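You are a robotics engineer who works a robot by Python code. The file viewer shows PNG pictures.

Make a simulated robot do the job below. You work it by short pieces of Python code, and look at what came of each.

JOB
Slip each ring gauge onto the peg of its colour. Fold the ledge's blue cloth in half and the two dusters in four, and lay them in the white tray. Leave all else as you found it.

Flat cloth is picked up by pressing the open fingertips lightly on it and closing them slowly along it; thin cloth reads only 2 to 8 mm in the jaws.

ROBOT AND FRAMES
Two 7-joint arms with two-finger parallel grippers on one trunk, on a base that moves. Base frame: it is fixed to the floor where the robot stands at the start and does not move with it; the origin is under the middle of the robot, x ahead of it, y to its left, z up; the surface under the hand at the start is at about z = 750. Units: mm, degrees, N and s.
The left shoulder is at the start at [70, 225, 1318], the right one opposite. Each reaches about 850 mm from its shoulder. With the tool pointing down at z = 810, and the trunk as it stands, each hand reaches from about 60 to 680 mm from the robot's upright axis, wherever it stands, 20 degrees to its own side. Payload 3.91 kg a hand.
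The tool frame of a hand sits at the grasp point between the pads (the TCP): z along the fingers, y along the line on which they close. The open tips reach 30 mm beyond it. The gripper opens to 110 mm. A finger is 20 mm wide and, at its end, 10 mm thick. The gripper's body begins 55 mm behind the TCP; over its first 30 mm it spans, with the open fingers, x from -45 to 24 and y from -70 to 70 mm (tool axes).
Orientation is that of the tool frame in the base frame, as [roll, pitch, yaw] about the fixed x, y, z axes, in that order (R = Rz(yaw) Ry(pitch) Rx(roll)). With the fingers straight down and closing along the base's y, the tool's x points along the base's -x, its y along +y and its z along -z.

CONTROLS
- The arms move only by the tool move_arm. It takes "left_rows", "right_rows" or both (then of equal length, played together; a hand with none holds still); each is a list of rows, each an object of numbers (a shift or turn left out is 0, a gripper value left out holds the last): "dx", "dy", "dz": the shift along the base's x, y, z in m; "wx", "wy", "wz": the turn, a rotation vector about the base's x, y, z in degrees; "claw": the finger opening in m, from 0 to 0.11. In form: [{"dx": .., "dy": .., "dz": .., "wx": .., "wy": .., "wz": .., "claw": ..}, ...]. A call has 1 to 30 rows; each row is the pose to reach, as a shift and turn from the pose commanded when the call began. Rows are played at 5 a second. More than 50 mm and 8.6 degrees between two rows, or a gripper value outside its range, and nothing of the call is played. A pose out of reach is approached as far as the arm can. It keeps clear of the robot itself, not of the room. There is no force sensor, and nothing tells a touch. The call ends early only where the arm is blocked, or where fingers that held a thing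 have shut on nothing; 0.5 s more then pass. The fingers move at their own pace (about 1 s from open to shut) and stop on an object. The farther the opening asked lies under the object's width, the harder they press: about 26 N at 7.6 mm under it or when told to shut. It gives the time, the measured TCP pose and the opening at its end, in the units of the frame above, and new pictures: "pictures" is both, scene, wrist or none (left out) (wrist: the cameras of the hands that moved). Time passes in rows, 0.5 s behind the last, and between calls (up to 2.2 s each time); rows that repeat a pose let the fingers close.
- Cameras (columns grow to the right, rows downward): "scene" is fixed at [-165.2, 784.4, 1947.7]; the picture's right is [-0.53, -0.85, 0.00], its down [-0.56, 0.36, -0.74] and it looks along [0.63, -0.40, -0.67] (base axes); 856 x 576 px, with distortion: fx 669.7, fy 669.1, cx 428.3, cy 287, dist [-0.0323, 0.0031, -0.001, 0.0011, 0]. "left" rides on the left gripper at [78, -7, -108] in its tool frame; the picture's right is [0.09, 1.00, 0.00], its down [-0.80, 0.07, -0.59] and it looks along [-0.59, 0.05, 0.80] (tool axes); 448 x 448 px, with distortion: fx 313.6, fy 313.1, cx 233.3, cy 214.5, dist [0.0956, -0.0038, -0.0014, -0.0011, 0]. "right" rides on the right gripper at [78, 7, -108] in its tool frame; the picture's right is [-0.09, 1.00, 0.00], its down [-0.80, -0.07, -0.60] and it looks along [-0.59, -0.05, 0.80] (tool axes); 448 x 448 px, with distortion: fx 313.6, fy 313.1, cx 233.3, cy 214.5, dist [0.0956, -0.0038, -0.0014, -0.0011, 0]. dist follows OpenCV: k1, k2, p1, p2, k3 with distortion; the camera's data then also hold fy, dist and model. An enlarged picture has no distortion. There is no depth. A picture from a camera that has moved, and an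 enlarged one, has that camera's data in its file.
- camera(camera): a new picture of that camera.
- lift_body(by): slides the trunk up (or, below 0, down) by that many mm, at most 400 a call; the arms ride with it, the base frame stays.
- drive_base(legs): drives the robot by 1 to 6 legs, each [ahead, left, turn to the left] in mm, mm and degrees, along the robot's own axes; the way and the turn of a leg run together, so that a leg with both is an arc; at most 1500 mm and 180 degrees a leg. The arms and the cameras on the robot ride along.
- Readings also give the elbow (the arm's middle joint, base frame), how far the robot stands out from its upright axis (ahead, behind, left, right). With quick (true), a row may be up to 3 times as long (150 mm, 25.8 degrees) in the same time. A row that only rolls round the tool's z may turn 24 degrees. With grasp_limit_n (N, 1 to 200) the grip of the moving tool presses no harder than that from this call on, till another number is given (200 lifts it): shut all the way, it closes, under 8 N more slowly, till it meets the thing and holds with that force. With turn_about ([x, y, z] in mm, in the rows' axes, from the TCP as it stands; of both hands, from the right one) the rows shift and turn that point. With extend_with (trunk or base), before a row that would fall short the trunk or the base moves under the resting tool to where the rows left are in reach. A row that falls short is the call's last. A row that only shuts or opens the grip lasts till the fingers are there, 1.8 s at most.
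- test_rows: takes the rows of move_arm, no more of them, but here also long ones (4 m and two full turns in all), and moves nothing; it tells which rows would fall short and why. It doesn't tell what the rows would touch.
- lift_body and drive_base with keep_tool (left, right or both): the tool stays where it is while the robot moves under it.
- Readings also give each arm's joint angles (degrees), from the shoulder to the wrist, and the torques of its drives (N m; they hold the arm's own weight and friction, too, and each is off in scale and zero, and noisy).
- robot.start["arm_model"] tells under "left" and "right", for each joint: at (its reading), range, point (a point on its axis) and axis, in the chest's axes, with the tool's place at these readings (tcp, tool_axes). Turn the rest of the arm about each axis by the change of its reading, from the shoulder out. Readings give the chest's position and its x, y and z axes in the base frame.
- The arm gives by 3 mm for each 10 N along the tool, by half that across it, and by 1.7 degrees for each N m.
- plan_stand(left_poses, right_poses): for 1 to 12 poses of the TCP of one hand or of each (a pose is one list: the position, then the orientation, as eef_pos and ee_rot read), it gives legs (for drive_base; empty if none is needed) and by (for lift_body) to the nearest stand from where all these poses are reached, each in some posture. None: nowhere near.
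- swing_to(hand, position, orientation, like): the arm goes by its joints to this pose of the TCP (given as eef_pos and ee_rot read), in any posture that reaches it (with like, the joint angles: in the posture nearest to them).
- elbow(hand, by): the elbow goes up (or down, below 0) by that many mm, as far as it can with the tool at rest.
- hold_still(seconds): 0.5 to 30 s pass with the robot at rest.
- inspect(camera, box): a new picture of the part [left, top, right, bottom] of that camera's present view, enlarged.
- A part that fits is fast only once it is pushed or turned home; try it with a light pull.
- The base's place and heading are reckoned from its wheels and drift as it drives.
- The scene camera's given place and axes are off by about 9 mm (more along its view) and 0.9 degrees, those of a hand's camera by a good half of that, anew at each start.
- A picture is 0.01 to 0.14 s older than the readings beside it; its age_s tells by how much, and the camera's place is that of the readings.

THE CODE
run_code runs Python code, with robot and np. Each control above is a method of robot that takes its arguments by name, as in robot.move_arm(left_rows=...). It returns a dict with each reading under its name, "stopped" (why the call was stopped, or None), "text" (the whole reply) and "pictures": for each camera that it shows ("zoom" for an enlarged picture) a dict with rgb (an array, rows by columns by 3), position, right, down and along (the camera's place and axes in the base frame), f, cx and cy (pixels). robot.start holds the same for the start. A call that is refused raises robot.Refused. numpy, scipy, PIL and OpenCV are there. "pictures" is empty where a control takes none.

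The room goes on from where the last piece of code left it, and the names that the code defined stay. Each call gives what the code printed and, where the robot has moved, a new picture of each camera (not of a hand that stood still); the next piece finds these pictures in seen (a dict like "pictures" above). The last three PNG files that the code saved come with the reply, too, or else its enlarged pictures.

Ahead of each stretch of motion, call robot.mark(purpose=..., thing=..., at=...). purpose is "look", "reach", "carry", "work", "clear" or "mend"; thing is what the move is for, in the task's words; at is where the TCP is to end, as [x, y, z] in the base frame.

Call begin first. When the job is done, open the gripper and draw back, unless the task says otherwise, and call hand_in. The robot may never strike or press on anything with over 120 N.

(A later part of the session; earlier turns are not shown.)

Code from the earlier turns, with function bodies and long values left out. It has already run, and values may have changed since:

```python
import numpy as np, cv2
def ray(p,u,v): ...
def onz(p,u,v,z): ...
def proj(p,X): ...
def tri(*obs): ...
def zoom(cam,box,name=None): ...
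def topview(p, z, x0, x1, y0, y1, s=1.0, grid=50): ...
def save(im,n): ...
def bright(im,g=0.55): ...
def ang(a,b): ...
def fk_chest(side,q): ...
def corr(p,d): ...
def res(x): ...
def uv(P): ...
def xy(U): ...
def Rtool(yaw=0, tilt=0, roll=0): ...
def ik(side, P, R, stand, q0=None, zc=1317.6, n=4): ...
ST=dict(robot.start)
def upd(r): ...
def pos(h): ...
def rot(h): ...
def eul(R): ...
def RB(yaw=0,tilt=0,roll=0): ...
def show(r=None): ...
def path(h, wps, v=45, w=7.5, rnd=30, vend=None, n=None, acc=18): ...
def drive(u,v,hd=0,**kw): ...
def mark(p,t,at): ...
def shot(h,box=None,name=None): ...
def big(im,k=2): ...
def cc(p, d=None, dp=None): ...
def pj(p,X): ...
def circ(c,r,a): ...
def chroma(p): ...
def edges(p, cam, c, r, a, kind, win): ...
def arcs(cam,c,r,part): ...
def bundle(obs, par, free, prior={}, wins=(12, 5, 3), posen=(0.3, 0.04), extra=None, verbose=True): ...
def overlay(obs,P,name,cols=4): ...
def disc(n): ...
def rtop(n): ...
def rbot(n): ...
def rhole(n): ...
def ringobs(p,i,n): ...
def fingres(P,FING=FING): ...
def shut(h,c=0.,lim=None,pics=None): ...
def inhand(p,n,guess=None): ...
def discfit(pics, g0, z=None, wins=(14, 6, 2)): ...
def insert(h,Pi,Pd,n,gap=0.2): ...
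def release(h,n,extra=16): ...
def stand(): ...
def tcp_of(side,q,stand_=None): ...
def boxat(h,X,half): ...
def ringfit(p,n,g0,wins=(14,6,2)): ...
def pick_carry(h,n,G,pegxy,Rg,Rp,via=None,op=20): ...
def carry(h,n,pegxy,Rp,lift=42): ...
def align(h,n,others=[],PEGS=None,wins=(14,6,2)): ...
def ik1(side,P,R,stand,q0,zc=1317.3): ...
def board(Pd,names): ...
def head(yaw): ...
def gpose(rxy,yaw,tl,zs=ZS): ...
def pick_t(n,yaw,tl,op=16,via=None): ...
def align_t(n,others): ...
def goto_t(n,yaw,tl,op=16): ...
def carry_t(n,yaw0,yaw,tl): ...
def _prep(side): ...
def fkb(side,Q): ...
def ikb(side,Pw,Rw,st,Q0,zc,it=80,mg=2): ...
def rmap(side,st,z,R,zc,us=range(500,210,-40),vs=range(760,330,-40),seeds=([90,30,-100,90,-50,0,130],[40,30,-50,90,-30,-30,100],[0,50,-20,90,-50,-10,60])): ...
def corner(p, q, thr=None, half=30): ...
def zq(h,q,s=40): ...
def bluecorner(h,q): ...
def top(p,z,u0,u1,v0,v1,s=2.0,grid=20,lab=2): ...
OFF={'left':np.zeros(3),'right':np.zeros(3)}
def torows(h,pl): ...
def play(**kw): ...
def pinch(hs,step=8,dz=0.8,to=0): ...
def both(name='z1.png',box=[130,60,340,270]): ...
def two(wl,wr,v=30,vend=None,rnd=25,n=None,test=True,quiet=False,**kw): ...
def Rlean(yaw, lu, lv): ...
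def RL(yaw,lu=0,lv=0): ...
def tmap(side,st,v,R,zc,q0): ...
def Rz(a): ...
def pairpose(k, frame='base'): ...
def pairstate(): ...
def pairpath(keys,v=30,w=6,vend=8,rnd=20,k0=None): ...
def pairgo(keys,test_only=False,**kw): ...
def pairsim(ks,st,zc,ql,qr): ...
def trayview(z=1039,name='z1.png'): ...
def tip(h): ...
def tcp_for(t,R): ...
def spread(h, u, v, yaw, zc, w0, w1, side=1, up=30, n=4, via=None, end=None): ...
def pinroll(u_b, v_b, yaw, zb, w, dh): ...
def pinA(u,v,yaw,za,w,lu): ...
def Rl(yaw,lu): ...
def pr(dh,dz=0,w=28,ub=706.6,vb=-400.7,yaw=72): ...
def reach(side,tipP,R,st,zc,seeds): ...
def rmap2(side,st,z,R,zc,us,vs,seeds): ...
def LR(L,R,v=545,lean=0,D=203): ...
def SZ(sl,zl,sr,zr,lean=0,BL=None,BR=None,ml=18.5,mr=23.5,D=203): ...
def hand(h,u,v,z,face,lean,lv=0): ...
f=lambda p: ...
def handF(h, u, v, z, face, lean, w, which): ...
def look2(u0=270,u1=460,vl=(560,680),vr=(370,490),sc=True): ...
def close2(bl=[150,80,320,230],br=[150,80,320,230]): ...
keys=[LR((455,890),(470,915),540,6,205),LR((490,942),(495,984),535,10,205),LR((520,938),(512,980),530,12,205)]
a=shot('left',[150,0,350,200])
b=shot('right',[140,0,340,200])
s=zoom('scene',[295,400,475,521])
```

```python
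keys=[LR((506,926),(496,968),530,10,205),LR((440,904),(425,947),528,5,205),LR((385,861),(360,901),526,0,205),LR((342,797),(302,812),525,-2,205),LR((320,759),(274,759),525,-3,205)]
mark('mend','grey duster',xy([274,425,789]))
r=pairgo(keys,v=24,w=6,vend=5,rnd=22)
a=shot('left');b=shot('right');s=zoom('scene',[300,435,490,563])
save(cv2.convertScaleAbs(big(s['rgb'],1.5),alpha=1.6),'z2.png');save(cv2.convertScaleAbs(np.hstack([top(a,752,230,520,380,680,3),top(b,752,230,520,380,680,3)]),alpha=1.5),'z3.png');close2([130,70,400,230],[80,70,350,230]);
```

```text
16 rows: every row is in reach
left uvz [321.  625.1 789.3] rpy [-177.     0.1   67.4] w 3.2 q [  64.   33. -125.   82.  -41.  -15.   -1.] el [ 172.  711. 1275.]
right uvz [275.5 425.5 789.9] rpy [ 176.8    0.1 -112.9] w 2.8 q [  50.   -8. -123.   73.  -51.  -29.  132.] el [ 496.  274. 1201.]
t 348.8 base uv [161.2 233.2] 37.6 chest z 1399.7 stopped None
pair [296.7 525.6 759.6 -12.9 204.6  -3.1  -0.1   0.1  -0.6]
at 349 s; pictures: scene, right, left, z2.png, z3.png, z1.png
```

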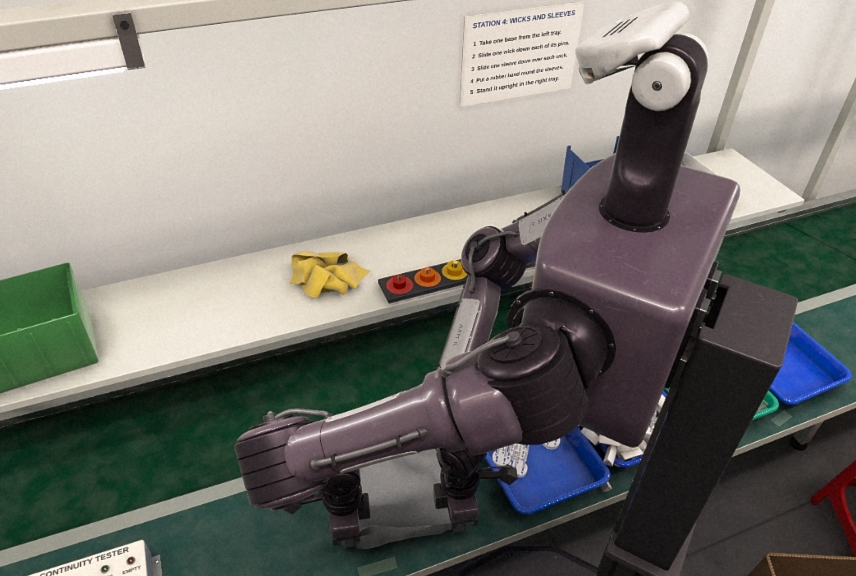

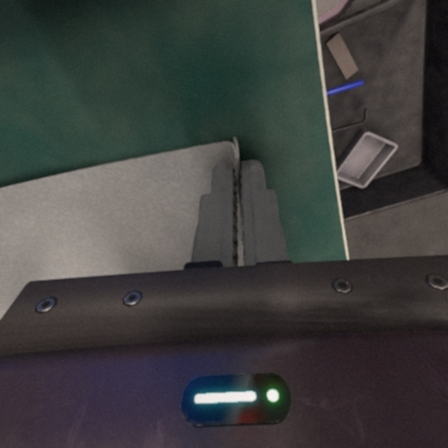

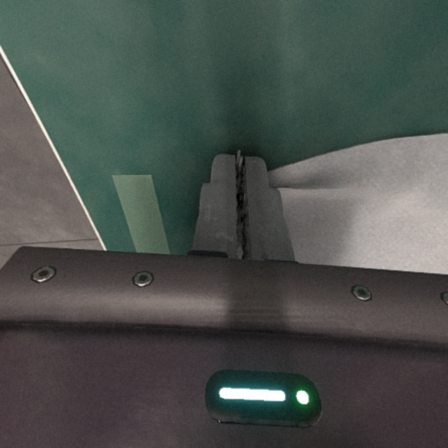

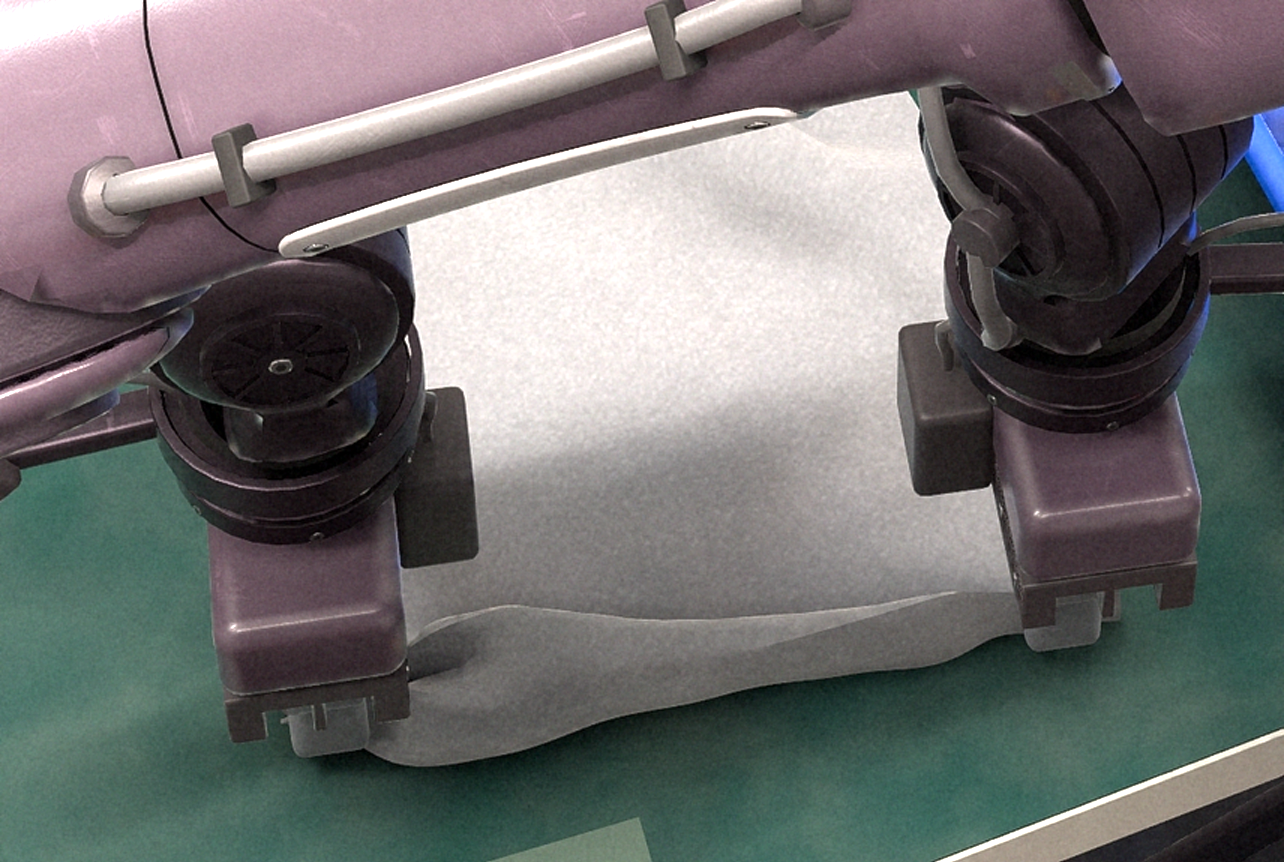

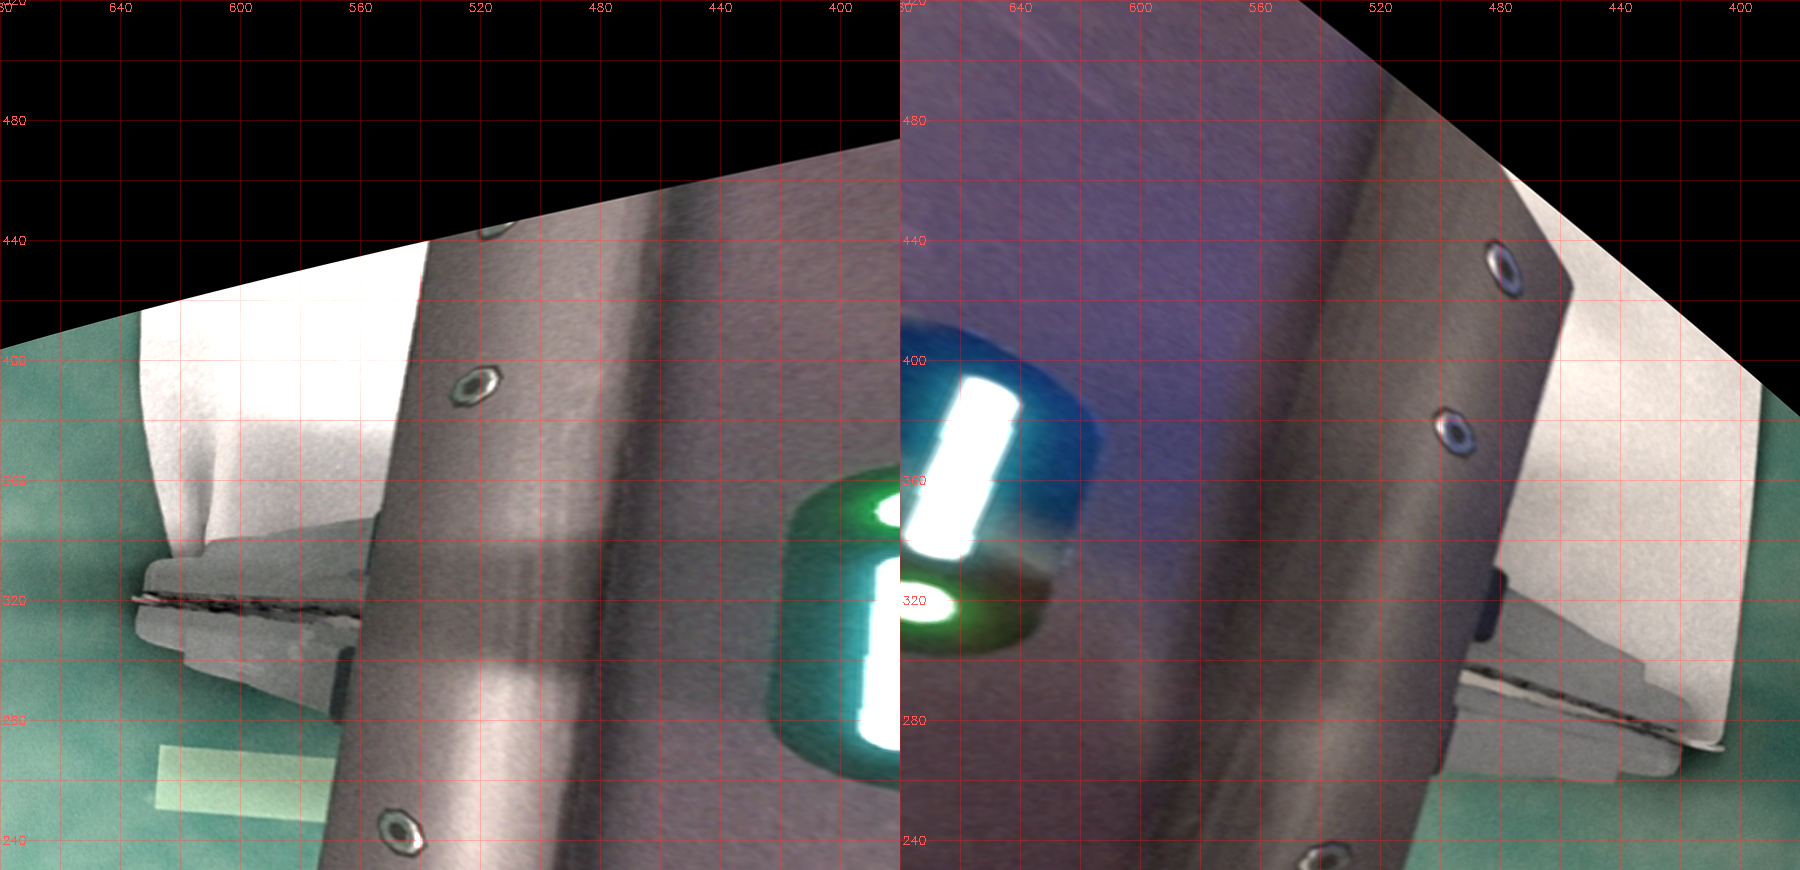

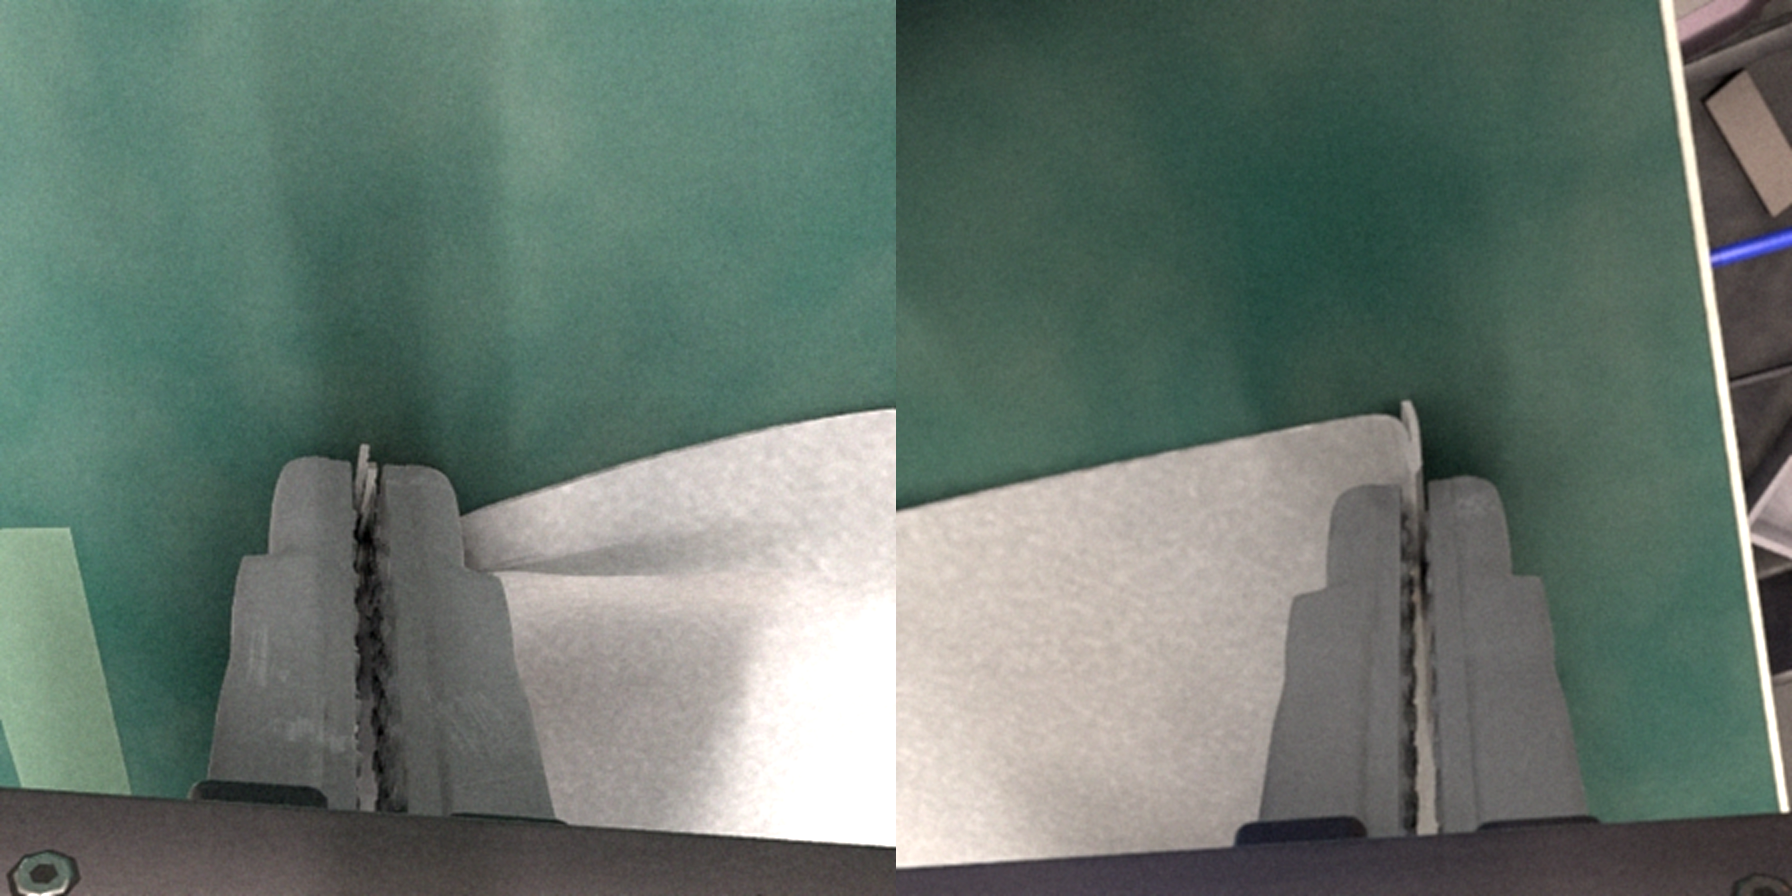

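```python
mark('work','grey duster',handF('left',321,625,751,-8,-8,70,1)[0])
def zA(l,z0=749.6): return z0+10*np.sin(np.radians(abs(l)))
a=[handF('left',321,625,755,-11,-6,3,1)[:2]+(0,),handF('left',321,625,zA(-8),-9,-8,3,1)[:2]+(0,)]+[handF('left',321,625,zA(-8),-8,-8,w,1) for w in (12,26,42,58,72,72)]
b=[handF('right',276,425.5,755,-11,-6,3,1)[:2]+(0,),handF('right',276,425.5,zA(-10),-9,-10,3,1)[:2]+(0,)]+[handF('right',276,425.5,zA(-10),-8,-10,w,1) for w in (8,14,20,26,32,32)]
t=play(left=a,right=b,test=True)
if 'every row' in t['text']: play(left=a,right=b,quiet=True)
for h,p in (('left',a),('right',b)):
    print(h,pos(h)-p[-1][0],tip(h),ST[h+'_gripper_width']);OFF[h]=np.array([0,0,min(0,p[-1][0][2]-pos(h)[2])])
a=shot('left',[90,60,410,260]);b=shot('right',[100,70,350,260]);s=zoom('scene',[310,470,490,576])
save(np.hstack([f(a),f(b)]),'z1.png');save(cv2.convertScaleAbs(big(s['rgb'],1.5),alpha=1.5),'z2.png')
save(cv2.convertScaleAbs(np.hstack([top(a,752,220,380,560,680,4),top(b,752,220,380,370,490,4)]),alpha=1.4),'z3.png')
```

```text
8 rows: every row is in reach
left [ 3.4 -1.9  1.7] [289.3 628.6 757.7] 72.0
right [ 1.4 -0.4  1.9] [262.2 427.4 756. ] 32.5
at 350 s; pictures: scene, right, left, z1.png, z2.png, z3.png
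```

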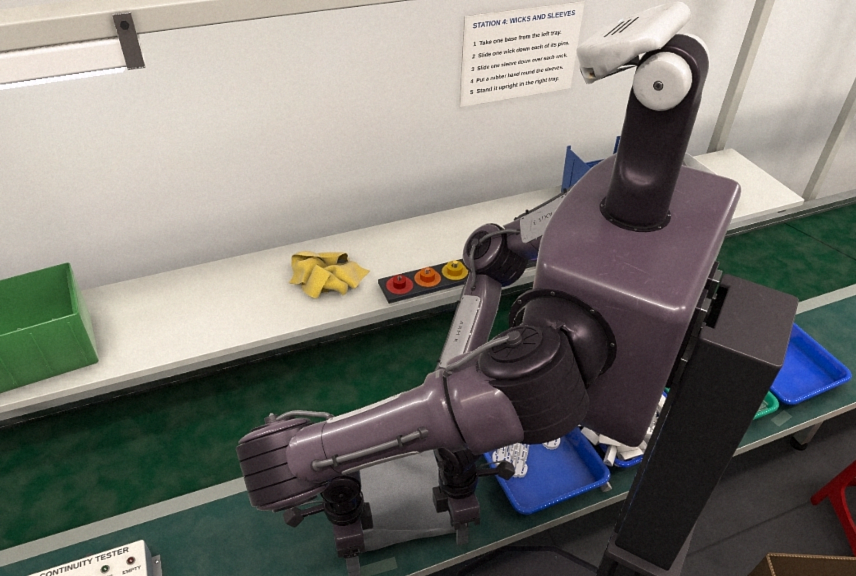

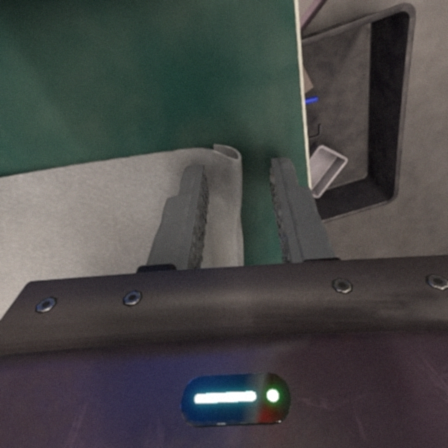

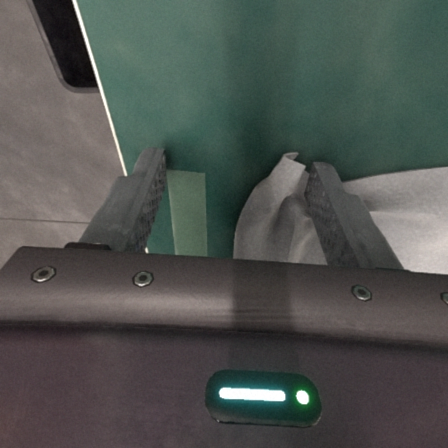

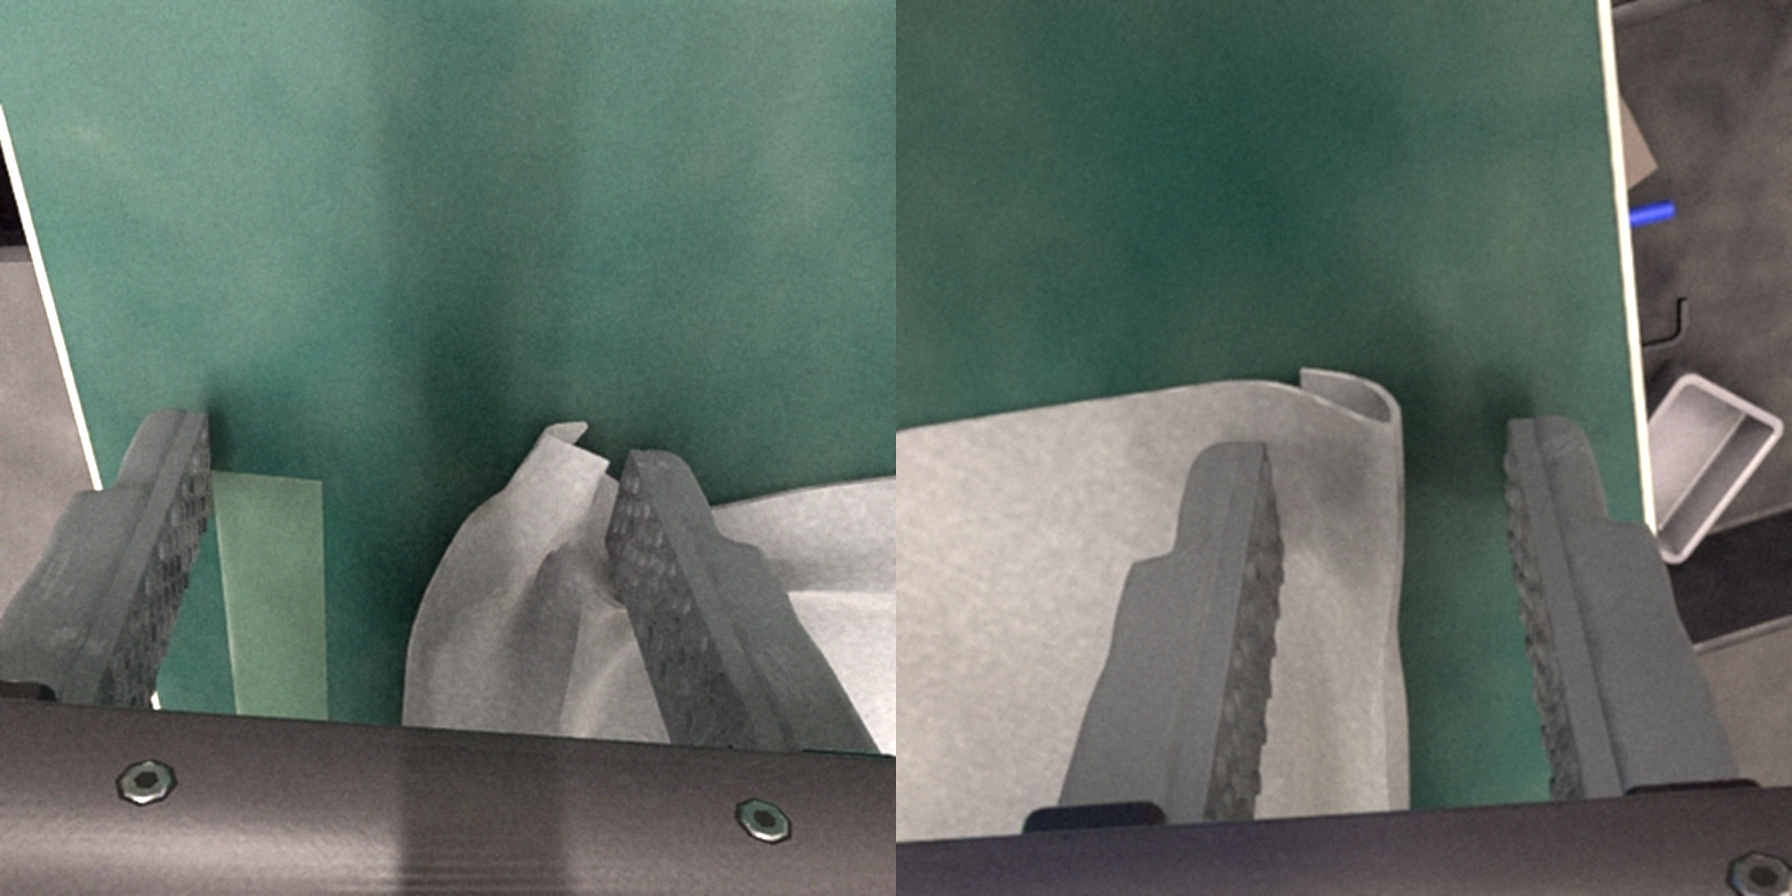

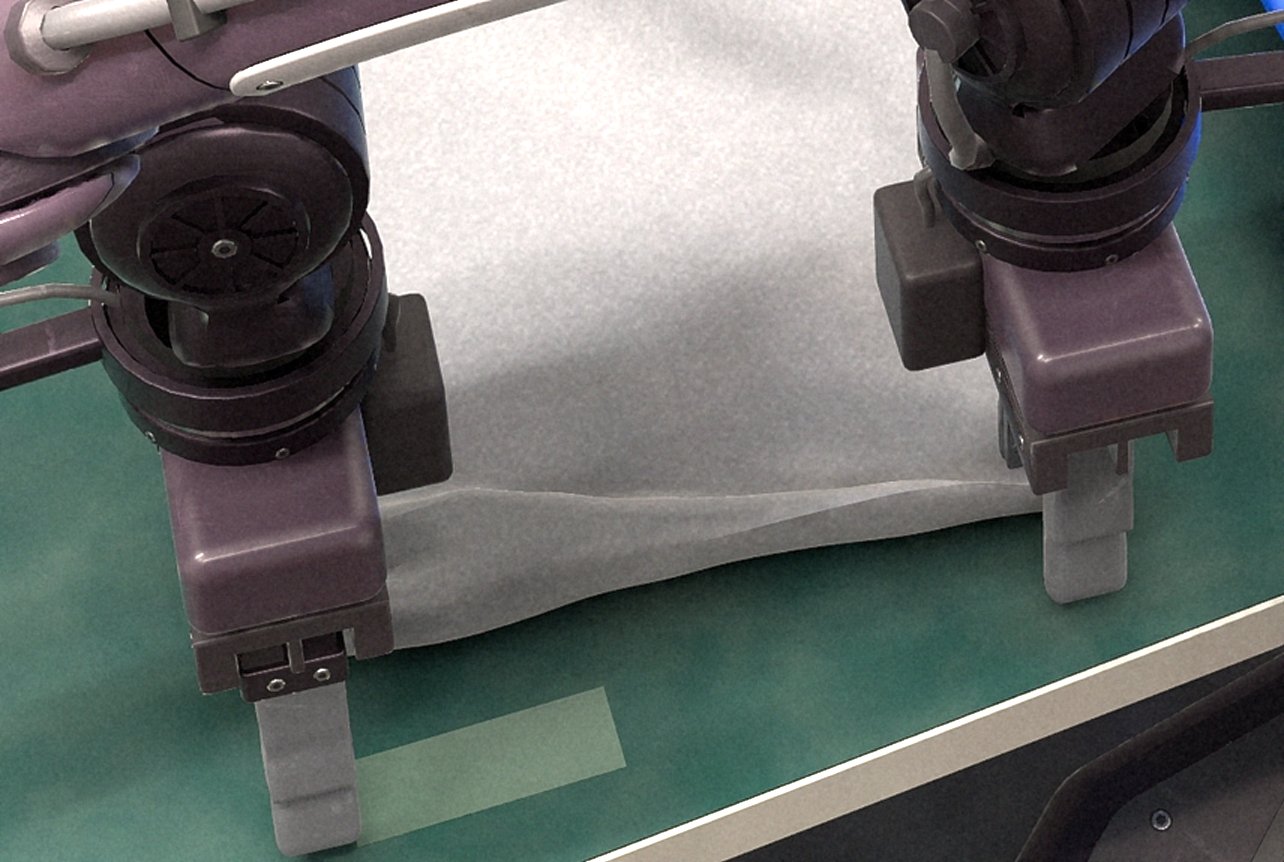

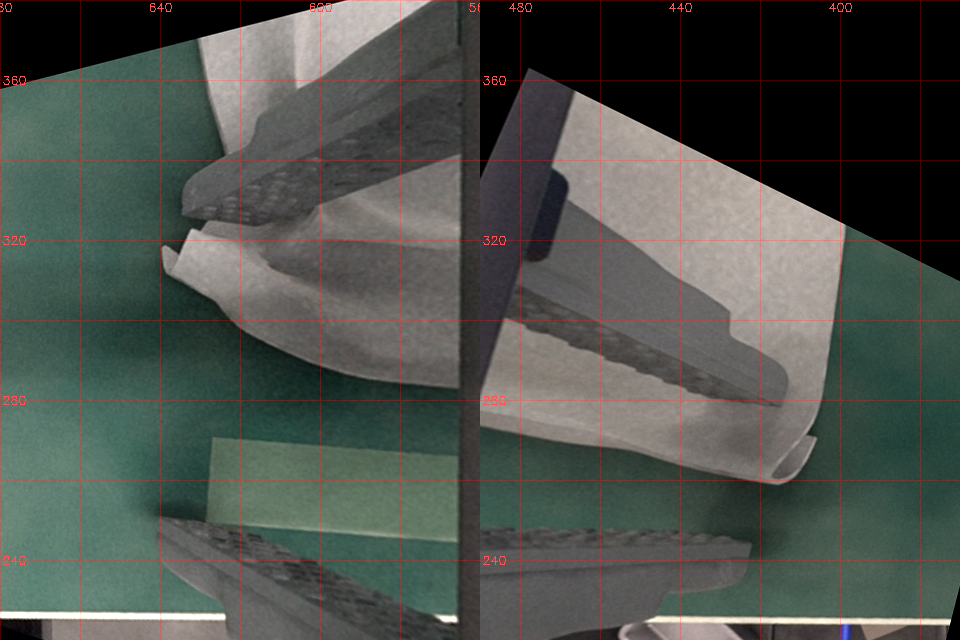

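```python
wl=[(pos('left')+[0,0,25],None,72),(*hand('left',305,600,800,-5,0),80)]
wr=[(pos('right')+[0,0,20],None,32),(*hand('right',290,440,800,-5,0),70)]
mark('look','grey duster',wl[-1][0])
two(wl,wr,v=22,vend=8,rnd=12,quiet=True)
a=shot('left',[110,0,380,250]);b=shot('right',[100,20,370,260]);s=zoom('scene',[310,480,480,576])
save(np.hstack([f(a),f(b)]),'z1.png');save(cv2.convertScaleAbs(big(s['rgb'],1.5),alpha=1.5),'z2.png')
save(cv2.convertScaleAbs(np.hstack([top(a,752,230,400,490,660,5),top(b,752,230,400,380,550,5)]),alpha=1.4),'z3.png')
```

```text
4 rows: every row is in reach
at 352 s; pictures: scene, right, left, z1.png, z2.png, z3.png
```

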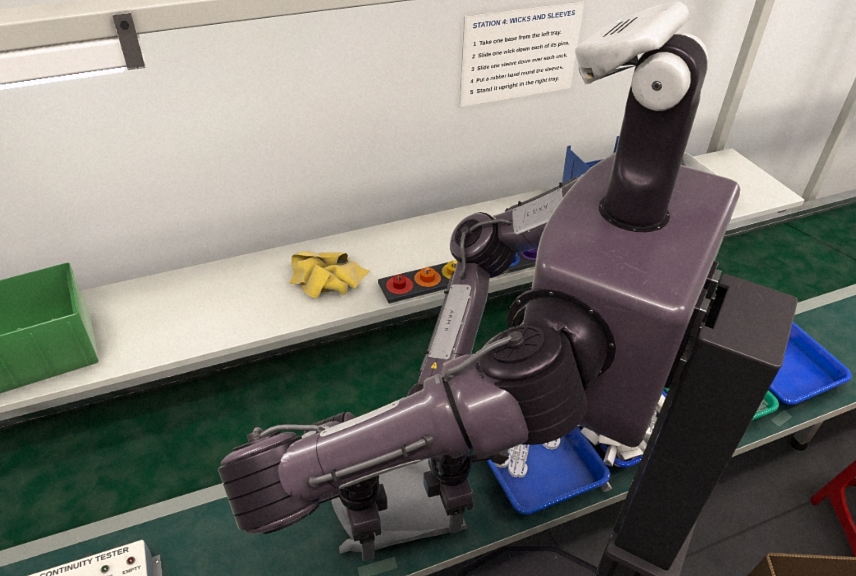

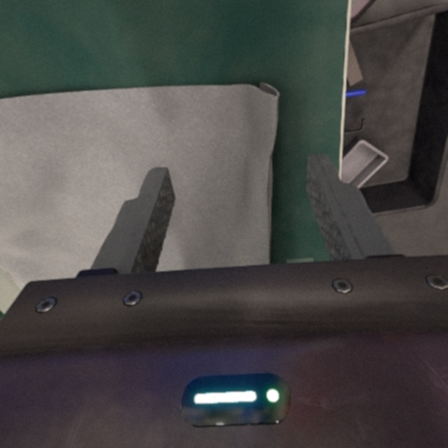

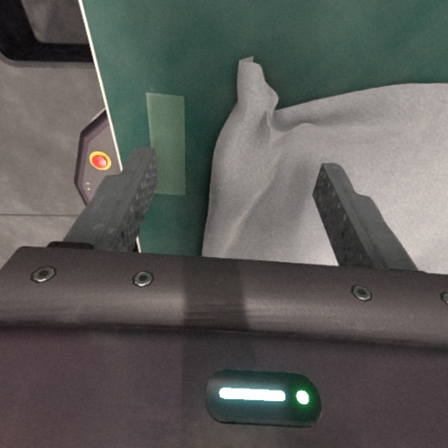

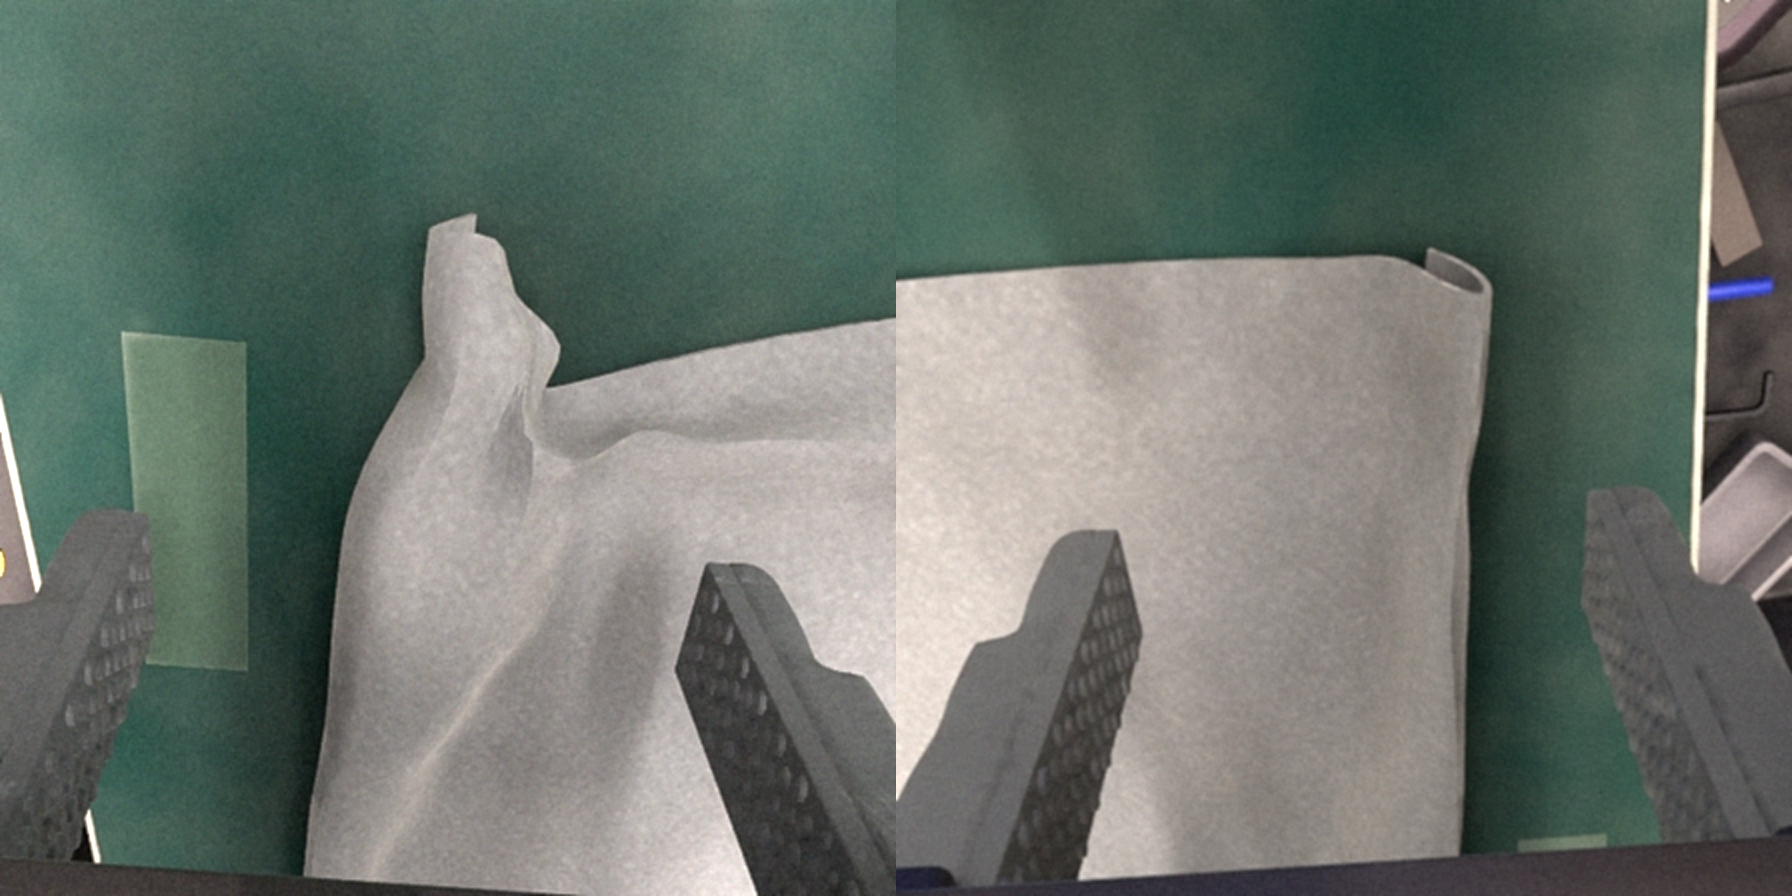

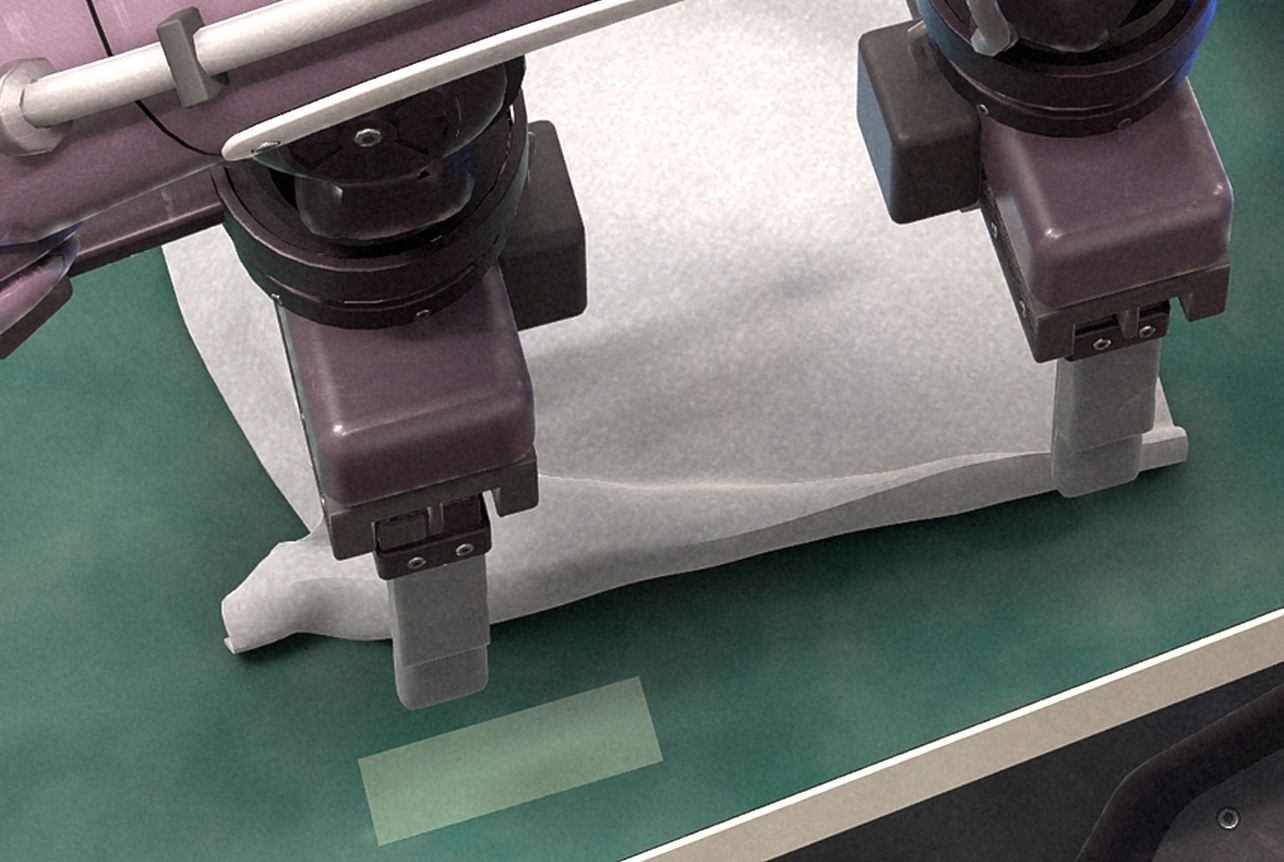

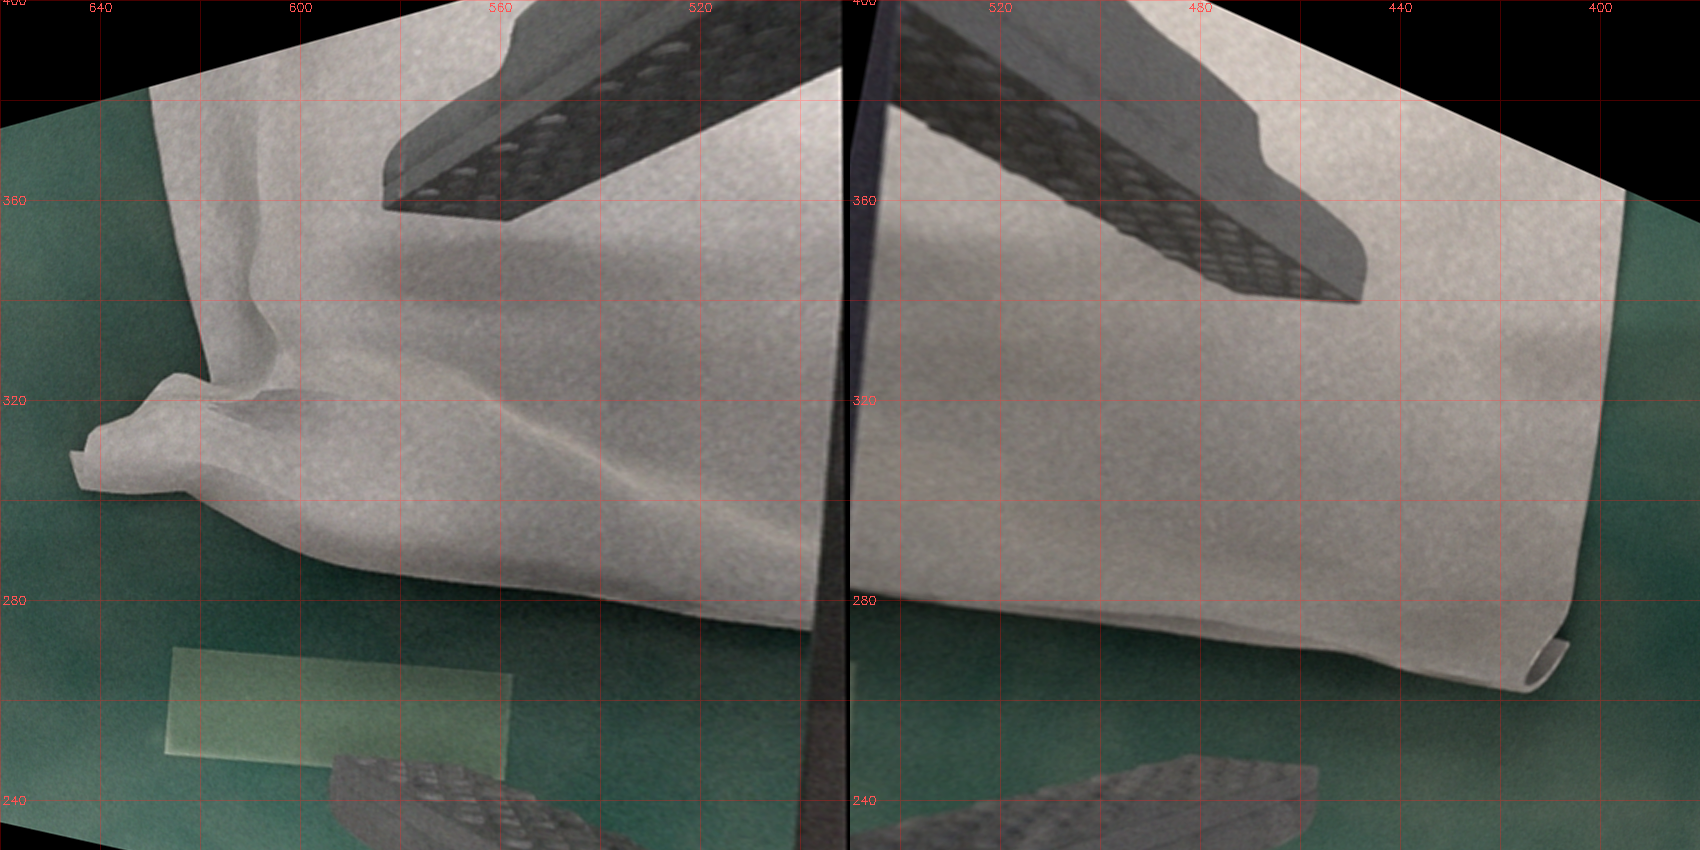

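```python
fa=-20;d=np.array([np.cos(np.radians(fa)),np.sin(np.radians(fa))])
A=np.array([348,619.]) 
def LA(w,z,dh=0.5): return handF('left',A[0],A[1],z,fa,-np.degrees(dh/w),w,1)
Pb=handF('right',280,427,757,-7,0,22,1)
mark('mend','grey duster',LA(75,749)[0])
wl=[(LA(36,778)[0],LA(36,778)[1],36),(LA(36,748.6)[0],None,None)]
wr=[(Pb[0]+[0,0,20],Pb[1],22),(Pb[0],None,None)]
a=path('left',wl,v=14,vend=3,rnd=8);b=path('right',wr,v=14,vend=3,rnd=8,n=len(a))
a+=[LA(w,748.6) for w in (36,41,47,53,59,65,71,76,76)]
t=play(left=a,right=b,test=True)
if 'every row' in t['text']: play(left=a,right=b,quiet=True)
print(pos('left')-a[-1][0],tip('left'),ST['left_gripper_width'],tip('right'));OFF['left']=np.array([0,0,min(0,a[-1][0][2]-pos('left')[2])])
a=shot('left',[90,60,410,260]);b=shot('right',[150,80,320,230]);s=zoom('scene',[310,480,480,576])
save(np.hstack([f(a),f(b)]),'z1.png');save(cv2.convertScaleAbs(big(s['rgb'],1.5),alpha=1.5),'z2.png')
save(cv2.convertScaleAbs(np.hstack([top(a,752,220,380,560,680,5),top(b,752,220,380,370,490,5)]),alpha=1.4),'z3.png')
```

```text
15 rows: every row is in reach
[ 2.8 -0.9  3. ] [315.6 631.4 751.8] 76.0 [268.9 427.5 757.2]
at 355 s; pictures: scene, right, left, z1.png, z2.png, z3.png
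```

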